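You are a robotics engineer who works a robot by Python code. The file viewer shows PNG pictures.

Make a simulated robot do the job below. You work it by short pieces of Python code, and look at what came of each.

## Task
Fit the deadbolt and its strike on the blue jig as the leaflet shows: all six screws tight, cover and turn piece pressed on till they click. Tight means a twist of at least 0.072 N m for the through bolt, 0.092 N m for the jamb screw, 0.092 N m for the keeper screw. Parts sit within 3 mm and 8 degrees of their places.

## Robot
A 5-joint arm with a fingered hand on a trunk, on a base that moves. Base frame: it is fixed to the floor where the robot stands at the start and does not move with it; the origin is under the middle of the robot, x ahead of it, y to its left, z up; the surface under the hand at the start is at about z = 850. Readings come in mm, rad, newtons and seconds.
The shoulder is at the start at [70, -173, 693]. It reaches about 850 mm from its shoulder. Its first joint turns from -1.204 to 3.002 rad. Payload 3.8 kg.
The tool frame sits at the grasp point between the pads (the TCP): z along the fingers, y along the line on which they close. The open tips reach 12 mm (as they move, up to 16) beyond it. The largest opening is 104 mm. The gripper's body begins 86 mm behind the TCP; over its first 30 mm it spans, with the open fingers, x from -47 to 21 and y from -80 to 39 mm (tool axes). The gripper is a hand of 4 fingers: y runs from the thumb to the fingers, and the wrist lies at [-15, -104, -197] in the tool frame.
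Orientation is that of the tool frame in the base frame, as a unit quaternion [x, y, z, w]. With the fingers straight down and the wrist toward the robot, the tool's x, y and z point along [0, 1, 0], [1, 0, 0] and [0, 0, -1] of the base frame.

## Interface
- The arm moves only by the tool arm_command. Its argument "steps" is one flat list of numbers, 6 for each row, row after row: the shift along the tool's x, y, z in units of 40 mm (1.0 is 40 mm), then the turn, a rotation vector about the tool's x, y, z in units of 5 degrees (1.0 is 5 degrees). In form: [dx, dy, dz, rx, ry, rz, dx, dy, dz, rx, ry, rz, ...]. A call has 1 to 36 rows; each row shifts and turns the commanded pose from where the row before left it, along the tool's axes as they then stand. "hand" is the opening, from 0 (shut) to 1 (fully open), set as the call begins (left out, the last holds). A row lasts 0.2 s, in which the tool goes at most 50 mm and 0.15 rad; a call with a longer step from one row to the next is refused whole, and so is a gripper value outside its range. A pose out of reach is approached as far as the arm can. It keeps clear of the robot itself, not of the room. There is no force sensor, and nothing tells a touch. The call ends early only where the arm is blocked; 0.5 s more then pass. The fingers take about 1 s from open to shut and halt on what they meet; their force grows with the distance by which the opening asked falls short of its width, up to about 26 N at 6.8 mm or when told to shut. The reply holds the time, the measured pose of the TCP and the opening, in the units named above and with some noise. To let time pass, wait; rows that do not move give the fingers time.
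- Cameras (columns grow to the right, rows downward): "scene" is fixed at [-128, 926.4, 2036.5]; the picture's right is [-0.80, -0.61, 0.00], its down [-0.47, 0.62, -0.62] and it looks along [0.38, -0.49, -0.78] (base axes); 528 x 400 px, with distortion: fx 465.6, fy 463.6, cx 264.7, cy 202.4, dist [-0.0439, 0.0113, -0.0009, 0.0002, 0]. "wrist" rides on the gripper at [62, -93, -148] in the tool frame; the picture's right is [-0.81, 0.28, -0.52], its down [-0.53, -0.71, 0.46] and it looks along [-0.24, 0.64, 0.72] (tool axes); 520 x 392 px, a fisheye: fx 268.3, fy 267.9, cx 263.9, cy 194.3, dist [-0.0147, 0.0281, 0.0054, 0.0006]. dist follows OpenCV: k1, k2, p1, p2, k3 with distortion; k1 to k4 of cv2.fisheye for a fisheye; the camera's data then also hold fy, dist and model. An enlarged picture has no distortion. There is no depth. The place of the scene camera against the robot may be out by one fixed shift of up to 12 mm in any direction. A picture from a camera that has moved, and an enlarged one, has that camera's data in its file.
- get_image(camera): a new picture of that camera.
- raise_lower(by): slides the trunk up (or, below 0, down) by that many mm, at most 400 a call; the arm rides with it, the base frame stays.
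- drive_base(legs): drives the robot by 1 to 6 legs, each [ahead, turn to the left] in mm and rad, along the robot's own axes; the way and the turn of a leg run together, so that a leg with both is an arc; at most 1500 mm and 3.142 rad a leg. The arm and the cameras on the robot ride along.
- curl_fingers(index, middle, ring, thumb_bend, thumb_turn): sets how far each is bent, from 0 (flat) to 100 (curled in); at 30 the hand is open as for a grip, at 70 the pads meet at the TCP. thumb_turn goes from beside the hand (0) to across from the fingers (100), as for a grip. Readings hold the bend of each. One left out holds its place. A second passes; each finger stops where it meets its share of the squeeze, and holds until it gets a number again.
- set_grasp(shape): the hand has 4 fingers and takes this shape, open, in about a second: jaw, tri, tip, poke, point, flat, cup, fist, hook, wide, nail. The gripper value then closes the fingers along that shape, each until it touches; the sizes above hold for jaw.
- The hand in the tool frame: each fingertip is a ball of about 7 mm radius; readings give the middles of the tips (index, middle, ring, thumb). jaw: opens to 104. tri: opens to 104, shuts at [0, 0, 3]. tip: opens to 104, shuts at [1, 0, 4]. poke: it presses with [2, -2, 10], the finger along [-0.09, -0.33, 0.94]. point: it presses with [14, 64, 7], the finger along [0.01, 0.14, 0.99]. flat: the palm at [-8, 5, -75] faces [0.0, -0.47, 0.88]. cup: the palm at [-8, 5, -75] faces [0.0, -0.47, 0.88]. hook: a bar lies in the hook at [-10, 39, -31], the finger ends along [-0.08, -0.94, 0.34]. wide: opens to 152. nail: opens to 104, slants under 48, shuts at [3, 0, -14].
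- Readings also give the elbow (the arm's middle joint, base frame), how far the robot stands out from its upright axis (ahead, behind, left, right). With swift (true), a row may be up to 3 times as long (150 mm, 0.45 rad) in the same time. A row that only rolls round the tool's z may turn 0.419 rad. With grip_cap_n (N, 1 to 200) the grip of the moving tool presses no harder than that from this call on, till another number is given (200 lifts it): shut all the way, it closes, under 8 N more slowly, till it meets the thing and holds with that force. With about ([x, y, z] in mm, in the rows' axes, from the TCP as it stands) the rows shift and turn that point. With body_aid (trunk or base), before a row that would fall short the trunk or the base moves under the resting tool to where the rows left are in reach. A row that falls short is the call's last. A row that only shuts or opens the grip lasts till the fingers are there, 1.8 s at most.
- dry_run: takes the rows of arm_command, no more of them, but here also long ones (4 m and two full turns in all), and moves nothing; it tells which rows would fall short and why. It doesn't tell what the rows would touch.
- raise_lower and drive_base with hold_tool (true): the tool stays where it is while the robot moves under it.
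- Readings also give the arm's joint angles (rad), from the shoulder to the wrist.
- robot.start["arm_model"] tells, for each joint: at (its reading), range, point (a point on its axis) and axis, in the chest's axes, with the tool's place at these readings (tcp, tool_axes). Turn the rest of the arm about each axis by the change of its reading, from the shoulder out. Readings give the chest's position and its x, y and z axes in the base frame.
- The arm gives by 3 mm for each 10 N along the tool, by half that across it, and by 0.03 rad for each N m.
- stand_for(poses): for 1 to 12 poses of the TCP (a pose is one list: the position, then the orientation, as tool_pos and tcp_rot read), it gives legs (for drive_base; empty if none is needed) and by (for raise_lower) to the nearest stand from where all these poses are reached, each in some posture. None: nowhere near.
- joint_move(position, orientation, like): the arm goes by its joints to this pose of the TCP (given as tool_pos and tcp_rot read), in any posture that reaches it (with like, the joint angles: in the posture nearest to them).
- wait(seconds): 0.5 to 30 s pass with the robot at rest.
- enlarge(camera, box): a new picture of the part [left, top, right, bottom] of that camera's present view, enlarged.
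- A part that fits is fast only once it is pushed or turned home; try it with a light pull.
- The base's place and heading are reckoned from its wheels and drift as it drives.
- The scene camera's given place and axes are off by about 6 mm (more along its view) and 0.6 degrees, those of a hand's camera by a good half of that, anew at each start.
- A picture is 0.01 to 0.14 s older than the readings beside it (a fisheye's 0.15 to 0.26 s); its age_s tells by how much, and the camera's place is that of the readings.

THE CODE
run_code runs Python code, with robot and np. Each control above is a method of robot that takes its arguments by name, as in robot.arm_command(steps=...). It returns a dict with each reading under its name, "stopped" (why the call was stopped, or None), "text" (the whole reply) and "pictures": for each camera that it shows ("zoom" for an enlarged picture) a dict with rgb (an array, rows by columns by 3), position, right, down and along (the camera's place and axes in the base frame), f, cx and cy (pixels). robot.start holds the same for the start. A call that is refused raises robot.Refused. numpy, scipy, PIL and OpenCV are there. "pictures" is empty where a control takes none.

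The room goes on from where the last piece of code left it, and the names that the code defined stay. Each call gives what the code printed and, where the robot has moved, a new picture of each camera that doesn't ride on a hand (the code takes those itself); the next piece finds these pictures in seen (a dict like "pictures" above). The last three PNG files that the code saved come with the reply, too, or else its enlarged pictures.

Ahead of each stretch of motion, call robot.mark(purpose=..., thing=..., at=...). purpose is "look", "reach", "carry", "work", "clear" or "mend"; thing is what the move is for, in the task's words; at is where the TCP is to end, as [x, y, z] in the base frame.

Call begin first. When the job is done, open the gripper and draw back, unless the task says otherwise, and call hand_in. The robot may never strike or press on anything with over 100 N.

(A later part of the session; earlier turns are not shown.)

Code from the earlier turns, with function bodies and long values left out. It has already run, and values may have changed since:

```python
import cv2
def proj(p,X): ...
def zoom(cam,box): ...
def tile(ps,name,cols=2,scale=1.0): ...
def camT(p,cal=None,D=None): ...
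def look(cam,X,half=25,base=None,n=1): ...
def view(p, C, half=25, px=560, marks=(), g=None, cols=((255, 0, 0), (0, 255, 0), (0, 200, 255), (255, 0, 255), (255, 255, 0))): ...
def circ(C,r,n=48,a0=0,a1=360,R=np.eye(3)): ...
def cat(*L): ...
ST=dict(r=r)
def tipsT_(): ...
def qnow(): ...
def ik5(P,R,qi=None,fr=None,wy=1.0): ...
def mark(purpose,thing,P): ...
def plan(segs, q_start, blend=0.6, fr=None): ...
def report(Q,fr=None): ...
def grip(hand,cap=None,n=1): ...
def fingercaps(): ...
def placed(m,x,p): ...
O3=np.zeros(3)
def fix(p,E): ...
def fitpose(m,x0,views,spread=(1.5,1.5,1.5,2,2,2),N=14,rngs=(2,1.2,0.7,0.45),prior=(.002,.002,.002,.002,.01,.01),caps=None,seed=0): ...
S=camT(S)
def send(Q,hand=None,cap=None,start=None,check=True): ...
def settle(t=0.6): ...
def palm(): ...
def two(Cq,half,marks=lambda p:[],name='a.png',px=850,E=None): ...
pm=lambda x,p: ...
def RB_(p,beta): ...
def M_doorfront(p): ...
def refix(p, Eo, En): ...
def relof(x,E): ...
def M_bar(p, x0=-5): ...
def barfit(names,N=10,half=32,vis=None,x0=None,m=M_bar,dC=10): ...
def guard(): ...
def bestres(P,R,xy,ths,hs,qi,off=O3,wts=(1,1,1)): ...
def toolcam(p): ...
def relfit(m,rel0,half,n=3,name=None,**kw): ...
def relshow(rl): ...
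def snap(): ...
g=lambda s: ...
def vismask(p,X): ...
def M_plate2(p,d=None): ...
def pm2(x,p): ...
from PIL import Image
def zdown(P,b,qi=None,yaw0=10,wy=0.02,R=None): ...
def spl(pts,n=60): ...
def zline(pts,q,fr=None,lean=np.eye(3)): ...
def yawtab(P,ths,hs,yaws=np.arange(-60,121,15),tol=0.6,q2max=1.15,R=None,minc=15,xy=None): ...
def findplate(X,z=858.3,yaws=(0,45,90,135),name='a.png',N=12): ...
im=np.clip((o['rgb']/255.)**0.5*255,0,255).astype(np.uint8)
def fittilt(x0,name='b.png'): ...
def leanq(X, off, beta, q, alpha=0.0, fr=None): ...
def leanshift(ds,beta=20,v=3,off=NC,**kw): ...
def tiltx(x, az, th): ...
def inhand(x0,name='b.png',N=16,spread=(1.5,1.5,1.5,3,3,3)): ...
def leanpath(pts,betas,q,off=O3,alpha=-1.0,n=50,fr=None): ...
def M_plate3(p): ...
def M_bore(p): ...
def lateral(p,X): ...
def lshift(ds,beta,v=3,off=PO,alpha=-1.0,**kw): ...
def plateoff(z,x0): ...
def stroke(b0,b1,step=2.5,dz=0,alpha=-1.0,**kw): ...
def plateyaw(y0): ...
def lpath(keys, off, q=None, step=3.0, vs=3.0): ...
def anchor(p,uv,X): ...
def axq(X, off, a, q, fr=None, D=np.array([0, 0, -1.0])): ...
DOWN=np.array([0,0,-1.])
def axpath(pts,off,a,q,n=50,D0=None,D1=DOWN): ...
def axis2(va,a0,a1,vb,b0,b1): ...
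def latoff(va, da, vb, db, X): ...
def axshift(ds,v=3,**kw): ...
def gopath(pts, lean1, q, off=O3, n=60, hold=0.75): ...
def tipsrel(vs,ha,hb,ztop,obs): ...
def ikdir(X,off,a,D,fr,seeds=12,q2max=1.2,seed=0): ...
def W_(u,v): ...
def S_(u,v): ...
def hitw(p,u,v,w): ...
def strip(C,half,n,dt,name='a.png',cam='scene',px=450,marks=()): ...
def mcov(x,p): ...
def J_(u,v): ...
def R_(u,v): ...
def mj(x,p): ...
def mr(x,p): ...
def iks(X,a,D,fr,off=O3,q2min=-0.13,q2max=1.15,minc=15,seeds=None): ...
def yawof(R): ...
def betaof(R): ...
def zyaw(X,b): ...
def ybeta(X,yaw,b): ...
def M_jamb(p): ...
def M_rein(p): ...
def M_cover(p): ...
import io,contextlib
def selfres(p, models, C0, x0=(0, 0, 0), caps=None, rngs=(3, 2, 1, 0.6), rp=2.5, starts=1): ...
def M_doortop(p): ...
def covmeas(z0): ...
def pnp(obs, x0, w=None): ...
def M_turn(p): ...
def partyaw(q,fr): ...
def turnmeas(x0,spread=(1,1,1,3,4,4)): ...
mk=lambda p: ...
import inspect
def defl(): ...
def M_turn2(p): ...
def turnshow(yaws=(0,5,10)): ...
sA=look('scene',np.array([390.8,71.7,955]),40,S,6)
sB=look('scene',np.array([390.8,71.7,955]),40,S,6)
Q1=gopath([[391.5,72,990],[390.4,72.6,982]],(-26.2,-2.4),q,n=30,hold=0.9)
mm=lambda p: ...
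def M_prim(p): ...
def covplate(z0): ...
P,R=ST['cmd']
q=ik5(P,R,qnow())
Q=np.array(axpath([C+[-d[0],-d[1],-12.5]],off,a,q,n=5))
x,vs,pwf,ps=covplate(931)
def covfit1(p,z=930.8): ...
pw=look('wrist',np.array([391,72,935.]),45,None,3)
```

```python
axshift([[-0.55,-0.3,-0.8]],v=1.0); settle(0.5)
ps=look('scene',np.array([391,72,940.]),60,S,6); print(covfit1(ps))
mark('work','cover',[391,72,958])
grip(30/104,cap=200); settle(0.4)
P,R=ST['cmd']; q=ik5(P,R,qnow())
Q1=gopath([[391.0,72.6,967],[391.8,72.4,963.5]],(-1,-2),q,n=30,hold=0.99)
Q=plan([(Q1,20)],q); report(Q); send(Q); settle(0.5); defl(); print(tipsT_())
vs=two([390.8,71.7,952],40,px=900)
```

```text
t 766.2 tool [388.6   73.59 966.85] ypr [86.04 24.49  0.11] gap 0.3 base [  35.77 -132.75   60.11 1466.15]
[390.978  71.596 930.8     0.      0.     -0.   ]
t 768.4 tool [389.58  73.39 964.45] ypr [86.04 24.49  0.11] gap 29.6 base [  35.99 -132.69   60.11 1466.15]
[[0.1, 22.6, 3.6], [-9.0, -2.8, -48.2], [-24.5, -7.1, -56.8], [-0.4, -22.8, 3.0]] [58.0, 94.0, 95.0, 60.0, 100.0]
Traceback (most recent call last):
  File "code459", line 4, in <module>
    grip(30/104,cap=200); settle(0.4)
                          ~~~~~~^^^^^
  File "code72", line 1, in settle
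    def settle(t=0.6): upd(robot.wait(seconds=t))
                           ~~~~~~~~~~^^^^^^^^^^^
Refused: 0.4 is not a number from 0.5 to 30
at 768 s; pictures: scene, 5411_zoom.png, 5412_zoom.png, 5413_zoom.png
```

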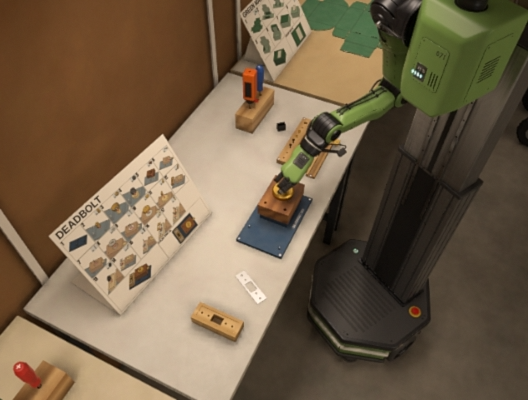

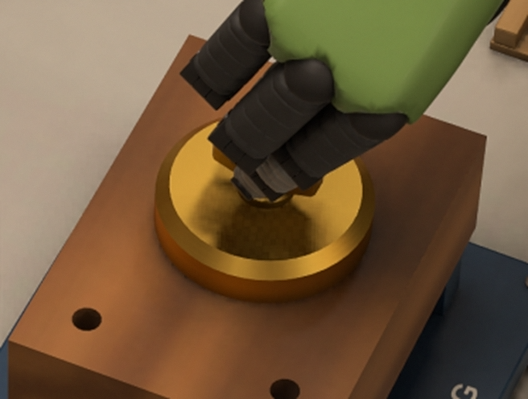

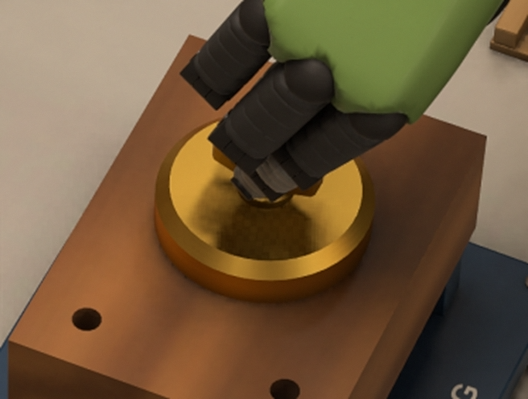

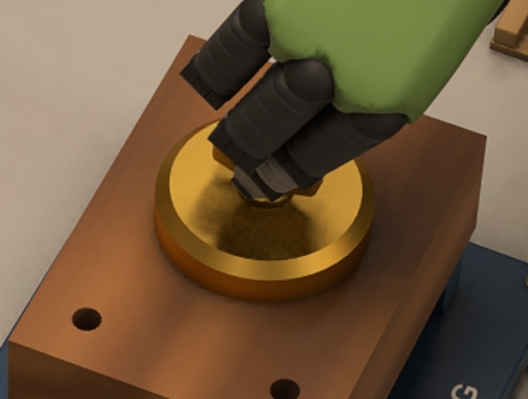

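```python
P,R=ST['cmd']; q=ik5(P,R,qnow())
Q1=gopath([[390.6,72.2,965],[391.2,71.6,960.5]],(-1,-2),q,n=30,hold=0.99)
Q=plan([(Q1,20)],q); report(Q); send(Q); settle(0.5); defl(); print(tipsT_())
vs=two([390.8,71.7,952],40,px=900)
```

```text
from lean -25.4 -2.3 yaw -> 54.3
rows 13 clear (157, 'table') end [391.2  71.6 960.5] [54.27  1.98  1.04] [-0.43  0.17  2.12 -1.03  0.22]
t 771.4 tool [390.59  72.27 960.95] ypr [54.27  1.95  1.03] gap 29.4 base [  35.95 -132.89   60.11 1466.15]
cmd [391.2  71.6 960.5] defl [-0.77  0.91  0.35] tips [[0.1, 22.6, 3.6], [-8.8, -2.3, -47.5], [-24.5, -7.1, -56.8], [-0.4, -22.8, 3.0]] [58.0, 93.0, 95.0, 60.0, 100.0]
[[ 403.62    90.996  958.028]
 [ 394.628   64.66  1008.386]
 [ 404.277   51.445 1017.783]
 [ 377.589   53.804  957.075]]
at 772 s; pictures: scene, a.png
```

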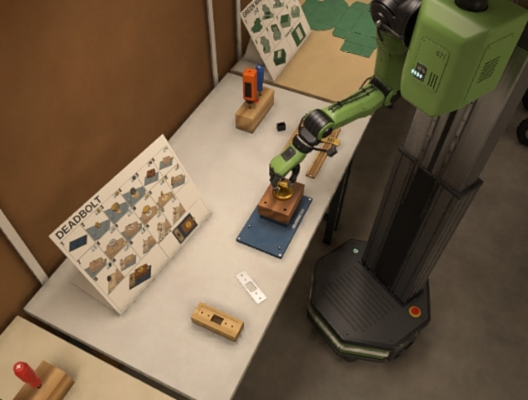

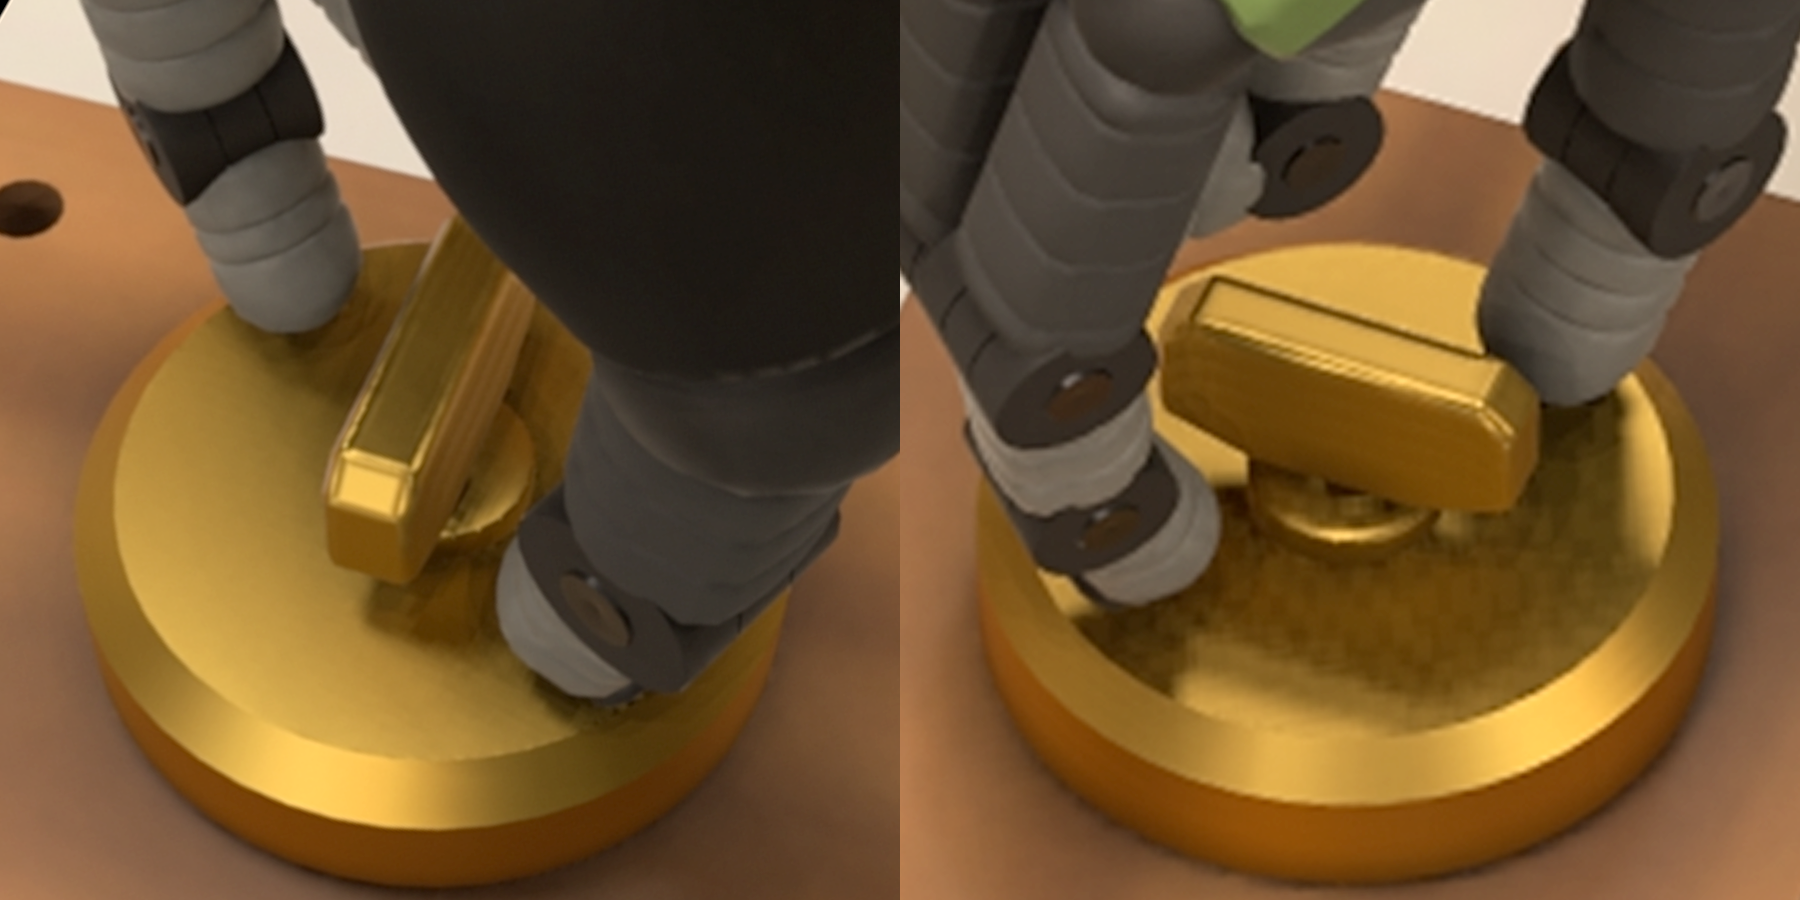

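```python
P,R=ST['cmd']; a=R.T@DOWN; off=np.array([0,0,3.3])
def covnow():
    ps=look('scene',np.array([391,72,940.]),60,S,6); print('cover',covfit1(ps)[:2].round(2)); return ps
covnow()
axshift([[0.3,0,-12]],v=2); settle(0.6); defl(); covnow()
vs=two([390.8,71.7,952],40,px=900)
```

```text
cover [391.32  71.19]
t 773.8 tool [388.92  74.65 958.45] ypr [54.51  1.91  0.67] gap 32.1 base [  33.03 -135.77   60.1  1466.35]
cmd [391.5  71.6 948.5] defl [-2.41  2.91 10.15] tips [[0.1, 22.6, 3.6], [-8.8, -2.3, -47.5], [-24.5, -7.1, -56.8], [-1.5, -22.6, 3.8]] [58.0, 93.0, 95.0, 58.0, 100.0]
cover [390.88  71.74]
at 774 s; pictures: scene, a.png
```

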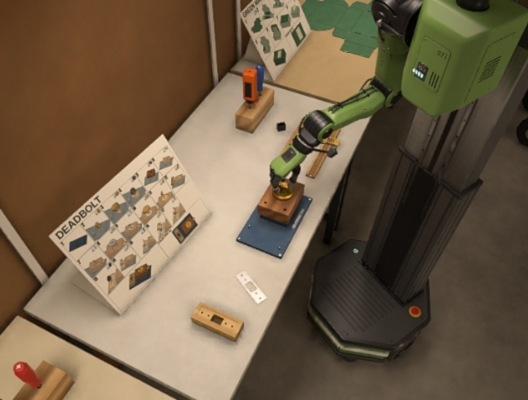

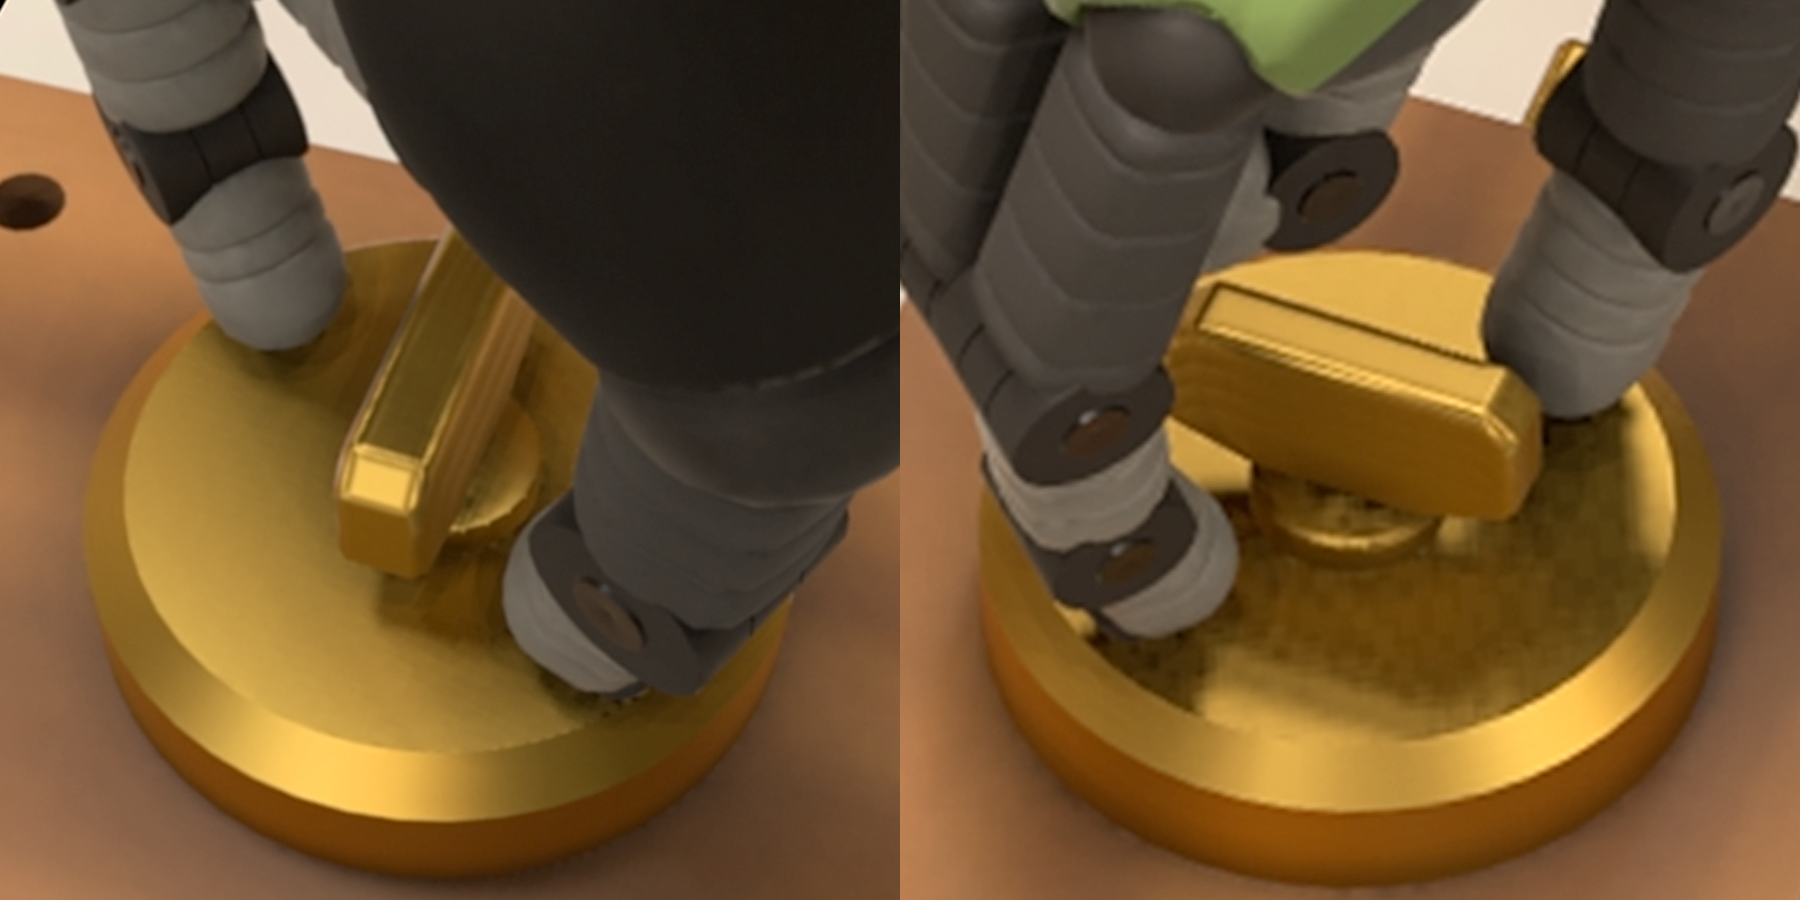

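```python
import os,glob
print(os.getcwd()); fs=sorted(glob.glob('*_zoom.png'),key=lambda f:int(f.split('_')[0])); print(len(fs),fs[:3],fs[-3:])
im=Image.open(fs[-1]); print(im.size,im.info)
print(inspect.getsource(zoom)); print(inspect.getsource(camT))
```

```text
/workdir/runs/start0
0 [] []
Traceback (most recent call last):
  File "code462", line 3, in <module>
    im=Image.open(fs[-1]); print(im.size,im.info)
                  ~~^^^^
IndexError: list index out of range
at 774 s; pictures: none, as the robot has not moved
```

```python
print([f for f in os.listdir('.')][:60])
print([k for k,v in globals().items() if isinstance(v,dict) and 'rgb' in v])
```

```text
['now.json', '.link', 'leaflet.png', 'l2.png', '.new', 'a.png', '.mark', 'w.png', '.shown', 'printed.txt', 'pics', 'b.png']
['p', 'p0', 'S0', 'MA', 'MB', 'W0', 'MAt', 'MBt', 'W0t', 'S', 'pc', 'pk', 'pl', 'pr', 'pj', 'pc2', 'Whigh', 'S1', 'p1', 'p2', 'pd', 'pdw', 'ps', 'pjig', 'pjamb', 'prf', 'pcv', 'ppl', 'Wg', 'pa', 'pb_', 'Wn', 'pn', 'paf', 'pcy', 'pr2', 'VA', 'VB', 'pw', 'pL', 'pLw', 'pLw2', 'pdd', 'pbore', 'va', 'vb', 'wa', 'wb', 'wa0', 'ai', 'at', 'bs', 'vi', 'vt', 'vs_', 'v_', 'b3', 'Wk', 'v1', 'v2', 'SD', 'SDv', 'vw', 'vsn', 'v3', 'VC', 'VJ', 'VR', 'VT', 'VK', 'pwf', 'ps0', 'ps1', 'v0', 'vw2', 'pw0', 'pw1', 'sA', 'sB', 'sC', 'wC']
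at 774 s; pictures: none, as the robot has not moved
```

```python
fs=sorted(os.listdir('pics')); print(len(fs),fs[:4],fs[-4:])
im=Image.open('pics/'+[f for f in fs if 'zoom' in f][-1]); print(im.size,im.info)
```

```text
8288 ['000_scene.json', '000_scene.png', '000_wrist.json', '000_wrist.png'] ['998_wrist.json', '998_wrist.png', '999_zoom.json', '999_zoom.png']
(520, 520) {}
at 774 s; pictures: none, as the robot has not moved
```

```python
import json
zs=sorted([f for f in fs if f.endswith('_zoom.json')],key=lambda f:int(f.split('_')[0]))
j=json.load(open('pics/'+zs[-1])); print(j)
print({k:(v if k!='rgb' else None) for k,v in zoom('scene',[250,160,320,213]).items()})
```

```text
{'position': [-128.0, 926.5, 2036.5], 'right': [-0.7961, -0.6051, 0.0], 'down': [-0.4741, 0.6237, -0.6215], 'along': [0.3761, -0.4948, -0.7834], 'f': 5404.8, 'cx': 50.2, 'cy': 365.1, 'age_s': 0.089}
{'position': array([-128. ,  926.5, 2036.5]), 'right': array([-0.796, -0.605,  0.   ]), 'down': array([-0.474,  0.624, -0.622]), 'along': array([ 0.376, -0.495, -0.783]), 'f': 3489.7, 'cx': 111.5, 'cy': 319.3, 'age_s': 0.089, 'rgb': None}
at 774 s; pictures: 5454_zoom.png
```

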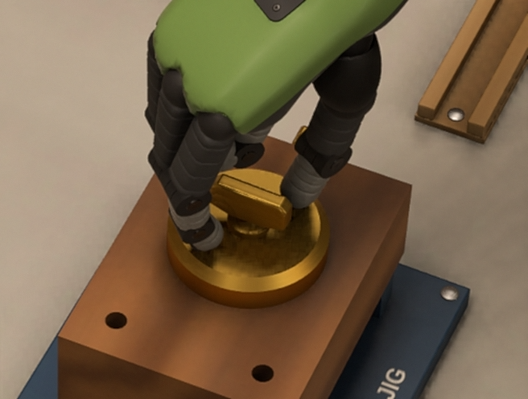

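```python
def loadz(n):
    j=json.load(open(f'pics/{n}_zoom.json')); p={k:np.array(v) if isinstance(v,list) else v for k,v in j.items()}
    p['rgb']=np.array(Image.open(f'pics/{n}_zoom.png').convert('RGB')); p['cam']='scene'; return camT(p)
grp=[]; last=None
for f in zs:
    n=int(f.split('_')[0])
    if n<4400: continue
    j=json.load(open('pics/'+f))
    if abs(j['position'][2]-2036.5)>1: last=None; continue
    key=(j['f'],j['cx'],j['cy'])
    if key==last and n==grp[-1][-1]+1: grp[-1].append(n)
    else: grp.append([n])
    last=key
G=[]
for g in grp:
    p=loadz(g[0]); u=proj(p,[391,72,945])[0]
    if 0<u[0]<528 and 0<u[1]<400: G.append(g)
print(len(G),[g[0] for g in G])
def loadg(g):
    p=loadz(g[0]); p['rgb']=np.mean([loadz(n)['rgb'] for n in g],0).astype(np.uint8); return p
ims=[]
for g in G[:48]:
    v=view(loadg(g),[391,72,945],55,240); cv2.putText(v['rgb'],str(g[0]),(5,20),0,0.6,(255,255,255),2); ims.append(v)
tile(ims,'a.png',8)
```

```text
64 [4517, 4527, 4540, 4554, 4561, 4576, 4598, 4725, 4754, 4768, 4781, 4794, 4805, 4817, 4830, 4843, 4856, 4869, 4880, 4893, 4916, 4930, 4941, 4951, 4970, 4983, 4997, 5007, 5019, 5030, 5043, 5057, 5071, 5081, 5094, 5105, 5115, 5127, 5137, 5150, 5163, 5176, 5189, 5202, 5215, 5228, 5246, 5259, 5272, 5281, 5290, 5304, 5316, 5328, 5335, 5348, 5363, 5376, 5394, 5408, 5423, 5429, 5438, 5448]
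at 774 s; pictures: a.png
```

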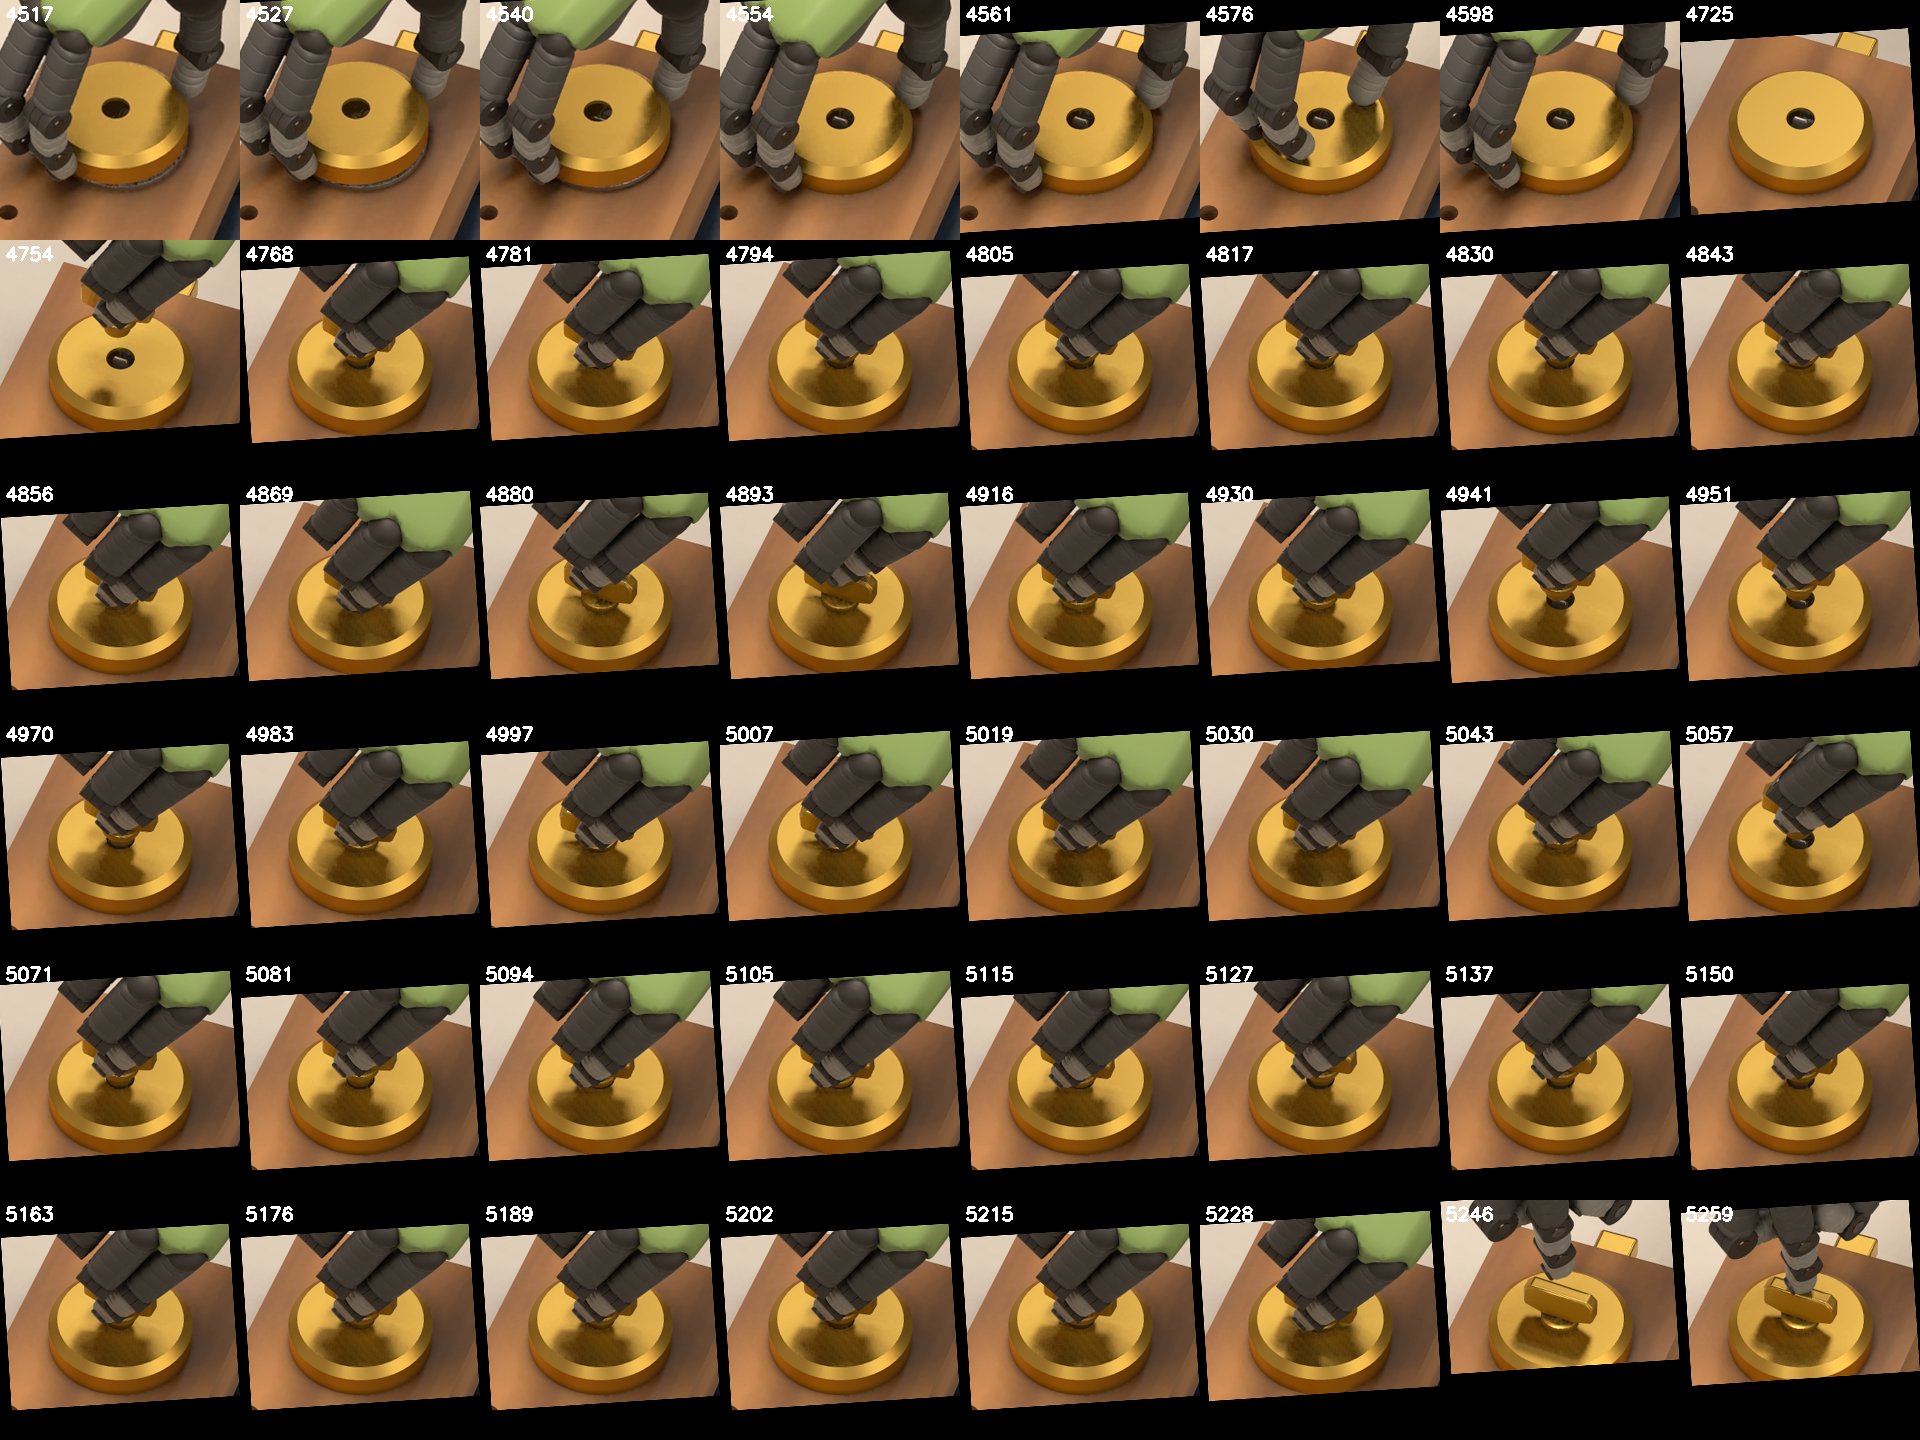

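```python
def M_covq(p):
    az=np.degrees(np.arctan2(p['position'][1],p['position'][0])); return cat(circ([0,0,14.95],28.98,60,az-60,az+100))
def covq(p):
    X=placed(M_covq,[391,72,930.8,0,0,0],p)[0]; u=proj(p,X); 
    if ((u[:,1]>392)|(u[:,1]<5)).mean()>0.5: return None
    with contextlib.redirect_stdout(io.StringIO()):
        return fitpose(M_covq,[390.9,71.7,930.8,0,0,0],[p],spread=(.5,.5,0,0,0,0),N=3,prior=(.002,.002,50,50,50,50),caps=[])
for g in G[3:]:
    x_=covq(loadg(g)); print(g[0],None if x_ is None else x_[:2].round(2),end=' | ')
```

```text
4554 [391.06  71.69] | 4561 [390.85  71.73] | 4576 [390.8   71.65] | 4598 [390.84  71.73] | 4725 [390.79  71.66] | 4754 [390.8  71.6] | 4768 [390.8   71.64] | 4781 [390.83  71.64] | 4794 [390.95  71.49] | 4805 [390.82  71.64] | 4817 [390.83  71.64] | 4830 [390.82  71.64] | 4843 [390.83  71.64] | 4856 [390.82  71.64] | 4869 [390.94  71.51] | 4880 [390.83  71.66] | 4893 [390.83  71.65] | 4916 [390.84  71.62] | 4930 [390.82  71.63] | 4941 [390.81  71.65] | 4951 [390.93  71.49] | 4970 [390.81  71.64] | 4983 [390.82  71.64] | 4997 [390.83  71.66] | 5007 [390.97  71.52] | 5019 [390.99  71.51] | 5030 [390.98  71.51] | 5043 [390.95  71.49] | 5057 [390.95  71.51] | 5071 [390.97  71.5 ] | 5081 [390.81  71.64] | 5094 [390.95  71.47] | 5105 [390.96  71.47] | 5115 [390.84  71.62] | 5127 [390.94  71.49] | 5137 [390.82  71.62] | 5150 [390.82  71.64] | 5163 [390.82  71.63] | 5176 [390.82  71.63] | 5189 [390.82  71.62] | 5202 [390.82  71.63] | 5215 [390.83  71.62] | 5228 [390.96  71.49] | 5246 [390.82  71.74] | 5259 [390.84  71.69] | 5272 [390.78  71.84] | 5281 [390.89  71.72] | 5290 [390.92  71.75] | 5304 [390.77  71.85] | 5316 [390.75  71.54] | 5328 [392.56  67.93] | 5335 [392.57  68.06] | 5348 [392.53  72.19] | 5363 [392.54  72.34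] | 5376 [390.07  73.46] | 5394 [391.48  71.58] | 5408 [390.99  71.43] | 5423 [391.29  70.99] | 5429 [391.41  70.96] | 5438 [390.91  71.58] | 5448 [390.78  71.57] |
at 774 s; pictures: none, as the robot has not moved
```

```python
axshift([[1.2,-1.2,-5]],v=1.5); settle(0.6); defl(); covnow()
axshift([[-1.0,1.0,15],[0,0,3]],v=4); settle(0.5); defl(); covnow()
vs=two([390.8,71.7,952],40,px=900,marks=mk)
```

```text
t 775.5 tool [389.21  72.55 958.65] ypr [54.63  1.91  0.67] gap 29.2 base [  34.56 -135.77   60.1  1466.05]
cmd [392.7  70.4 943.5] defl [-3.45  1.83 14.65] tips [[0.1, 22.6, 3.6], [-8.8, -2.3, -47.5], [-24.5, -7.1, -56.8], [-1.1, -21.4, 3.0]] [58.0, 93.0, 95.0, 58.0, 100.0]
cover [390.85  71.75]
t 777.6 tool [391.92  72.32 961.45] ypr [54.27  2.01  0.88] gap 28.5 base [  36.79 -132.24   60.14 1465.75]
cmd [391.7  71.4 961.5] defl [ 0.49  0.76 -0.05] tips [[0.1, 22.6, 3.6], [-8.8, -2.3, -47.5], [-24.5, -7.1, -56.8], [0.2, -22.7, 3.2]] [58.0, 93.0, 95.0, 58.0, 100.0]
cover [390.89  71.78]
at 778 s; pictures: scene, a.png
```

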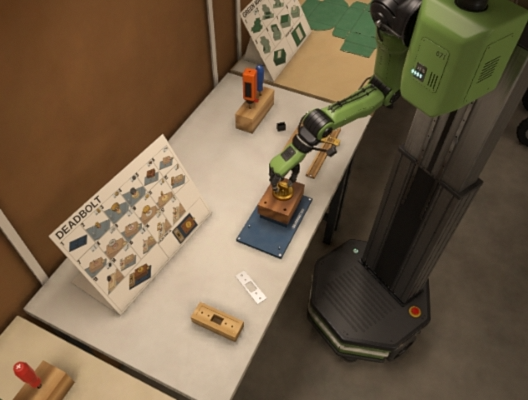

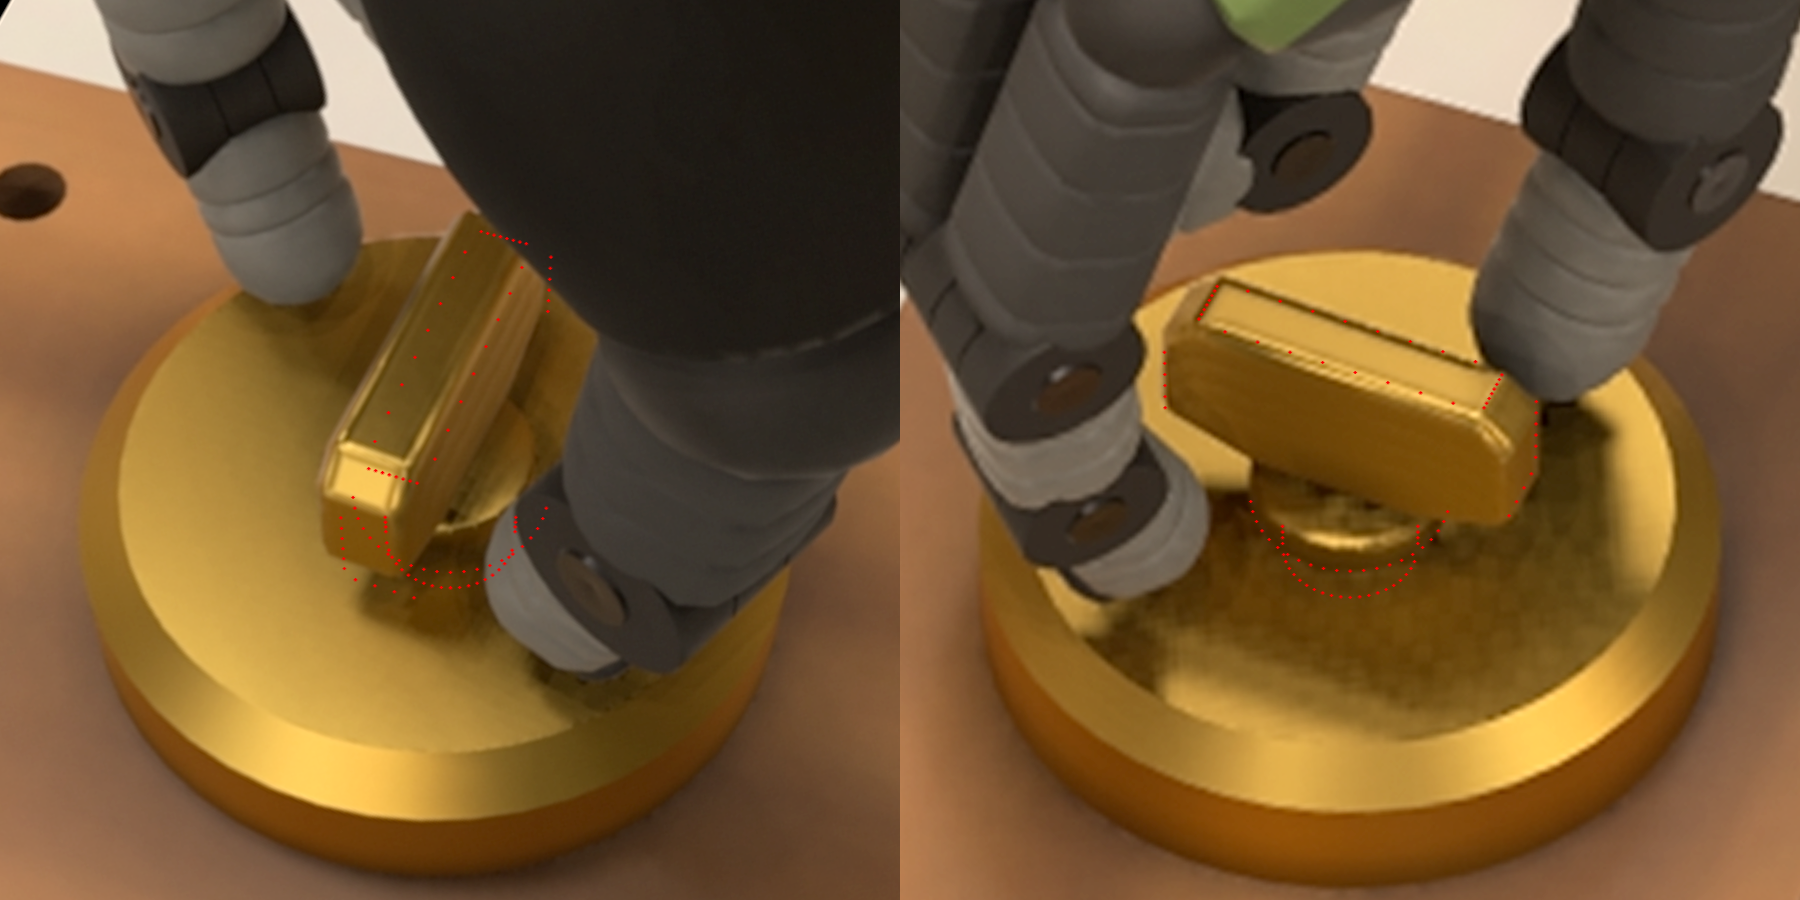

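```python
mark('work','turn piece',[390.4,72.6,967]); q=ik5(*ST['cmd'],qnow())
Q1=gopath([[391,72,964.5],[390.3,72.9,964.3]],(-25.5,-2.4),q,n=30,hold=0.99)
Q=plan([(Q1,20)],q); report(Q); send(Q); 
grip(0,cap=2.5); settle(0.6); defl(); covnow()
vA=two([390.8,71.7,955],20,px=900,marks=mk,name='b.png')
P,R=ST['cmd']; a=R.T@DOWN; off=O3
axshift([[0,0,3.2]],v=1.0); settle(0.6); defl(); covnow()
vB=two([390.8,71.7,955],20,px=900,marks=mk,name='a.png')
```

```text
from lean -1.0 -2.0 yaw -> 85.6
rows 13 clear (156, 'table') end [390.3  72.9 964.3] [86.14 24.76  0.5 ] [-0.49  0.1   2.13 -0.85 -0.52]
t 781.1 tool [391.31  75.9  964.75] ypr [86.16 24.85  0.43] gap 30.6 base [  36.71 -132.12   60.11 1465.85]
t 782.8 tool [389.86  74.25 964.45] ypr [86.16 24.73  0.33] gap 3.2 base [  35.32 -132.97   60.1  1465.05]
[[0.4, 7.6, 3.9], [-7.9, -3.2, -50.0], [-25.1, -6.5, -58.8], [-0.2, -10.8, 2.4]] [68.0, 95.0, 97.0, 69.0, 100.0]
cmd [390.3  72.9 964.3] defl [-0.34  1.84  0.45] tips [[3.0, 7.9, 3.3], [-8.2, -2.9, -52.3], [-25.4, -5.6, -59.5], [-0.2, -12.1, 3.5]] [68.0, 96.0, 98.0, 69.0, 100.0]
cover [390.91  71.8 ]
t 784.6 tool [389.39  74.96 967.55] ypr [86.16 24.75  0.44] gap 1.3 base [  34.97 -134.22   60.11 1466.05]
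cmd [390.3  72.9 967.5] defl [-0.62  2.   -0.05] tips [[3.0, 7.9, 3.3], [-8.2, -2.9, -52.3], [-25.4, -5.6, -59.5], [-0.2, -12.1, 3.5]] [68.0, 96.0, 98.0, 69.0, 100.0]
cover [390.91  71.8 ]
at 785 s; pictures: scene, b.png, a.png
```

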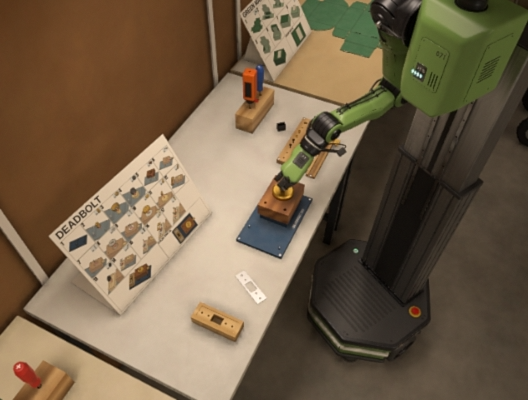

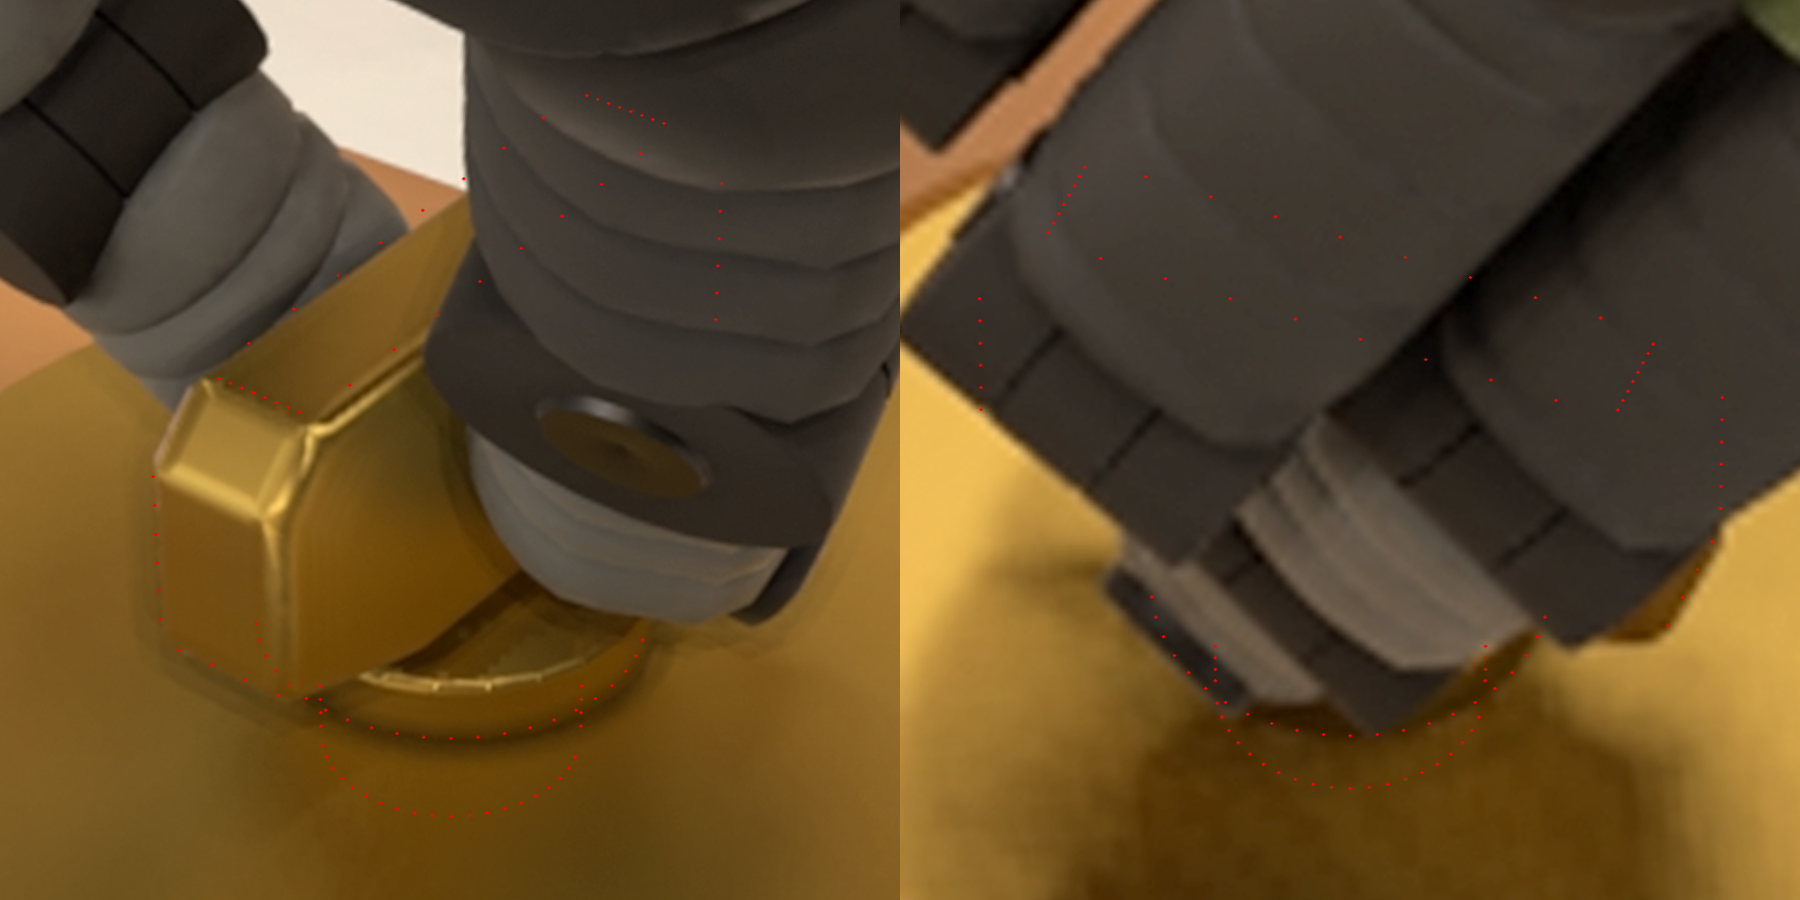

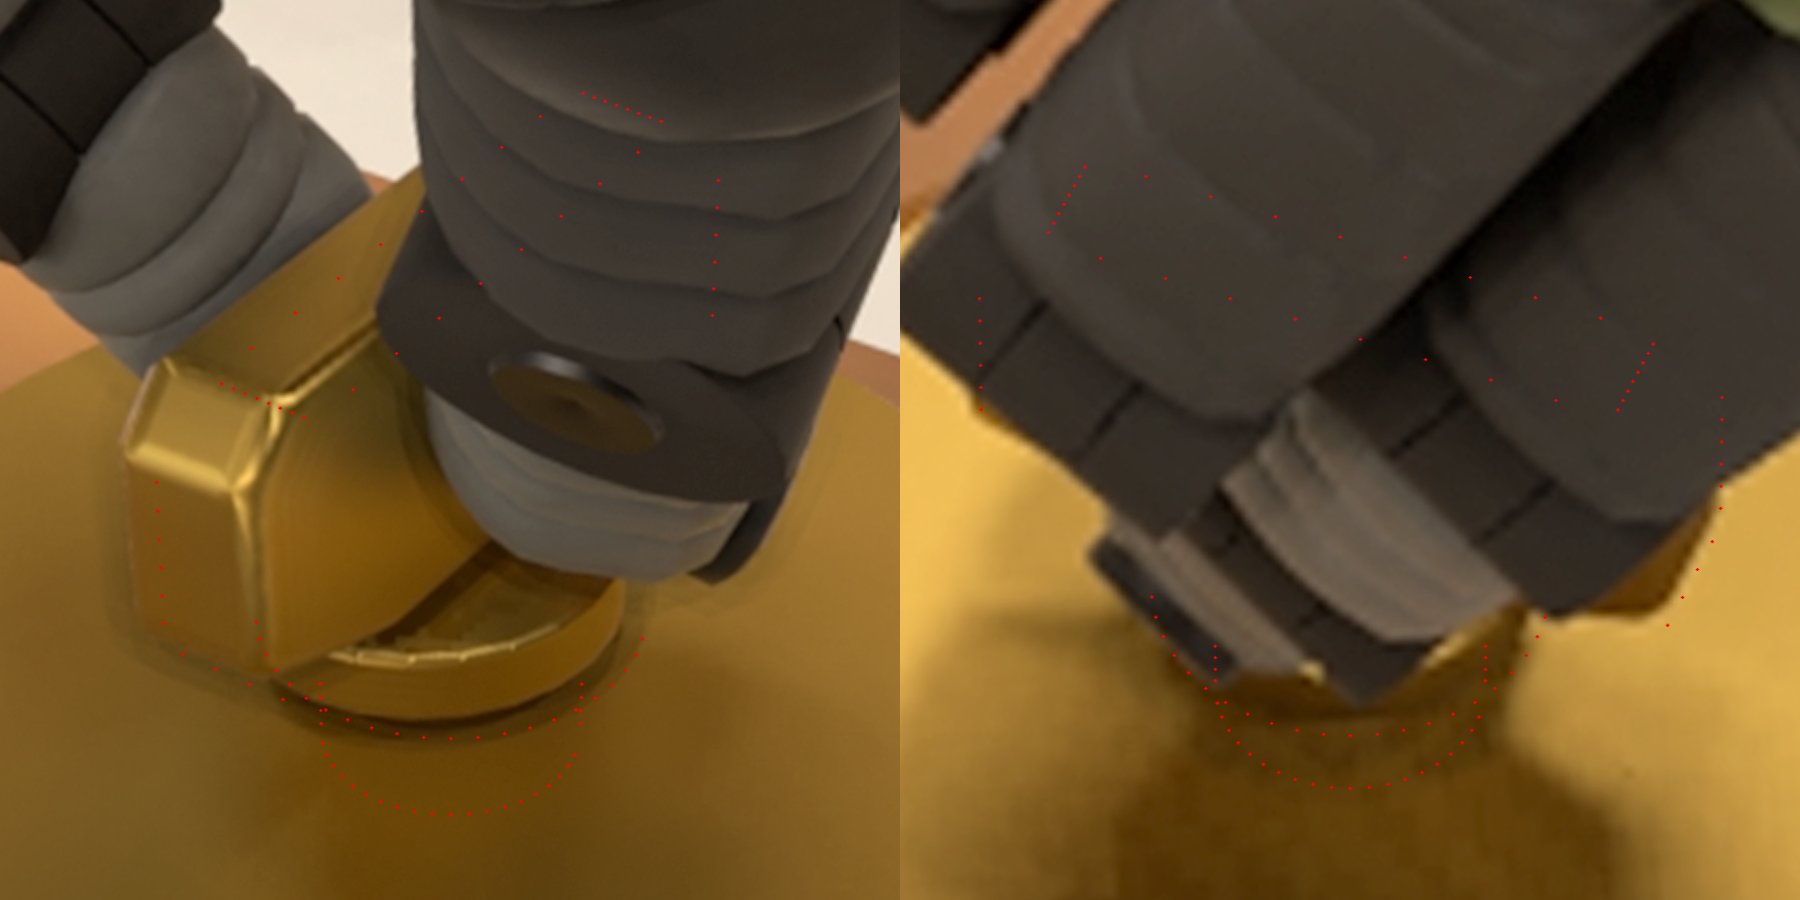

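```python
mark('mend','turn piece',ST['cmd'][0]+[0,0,3.5])
x0,_=turnmeas([390.9,71.9,947.6,-3,0,0],spread=(.5,.5,.5,3,2,2))
grip(0,cap=1,n=2); settle(0.6)
axshift([[0,0,3.5]],v=1.2); settle(0.6); defl()
pwf,ps=turnshow((-1.5,))
x=fitpose(M_turn2,[390.8,71.9,951,-3,0,0],[pwf,ps],spread=(0.7,0.7,1.5,4,3,3),N=24)
```

```text
selfres [-0.39  0.49 -0.49 -0.01  0.01 -0.  ] score 0.55 n 110
  score 0.360 [392.45  71.53 952.22  24.38  -8.12 -11.66]
  score 0.360 [392.56  71.51 952.26  24.24  -8.45 -11.93]
  score 0.354 [392.05  71.63 952.33  21.93  -6.63 -11.09]
t 786.0 tool [389.6   74.51 967.35] ypr [86.04 24.75  0.42] gap 2.4 base [  34.95 -134.32   60.11 1466.05]
[[0.5, 7.9, 3.8], [-7.7, -3.1, -51.6], [-25.1, -7.7, -59.1], [-0.2, -12.1, 3.5]] [68.0, 95.0, 97.0, 69.0, 100.0]
t 787.4 tool [391.72  74.39 970.45] ypr [86.04 24.76  0.53] gap 1.2 base [  34.99 -134.12   60.11 1466.05]
cmd [390.3  72.9 971. ] defl [ 1.5   1.38 -0.75] tips [[1.1, 8.2, 4.9], [-8.5, -3.0, -49.7], [-25.2, -7.5, -56.8], [0.0, -11.4, 4.2]] [66.0, 94.0, 96.0, 69.0, 100.0]
selfres [ 0.06  0.58  0.42 -0.01  0.02  0.  ] score 0.54 n 111
  score 0.425 [391.52  72.23 950.84  -6.33  -3.48  -0.43]
  score 0.425 [391.49  72.21 950.88  -5.95  -3.68  -0.44]
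  score 0.424 [391.46  72.13 950.86  -5.74  -4.15  -0.32]
at 788 s; pictures: scene, a.png
```

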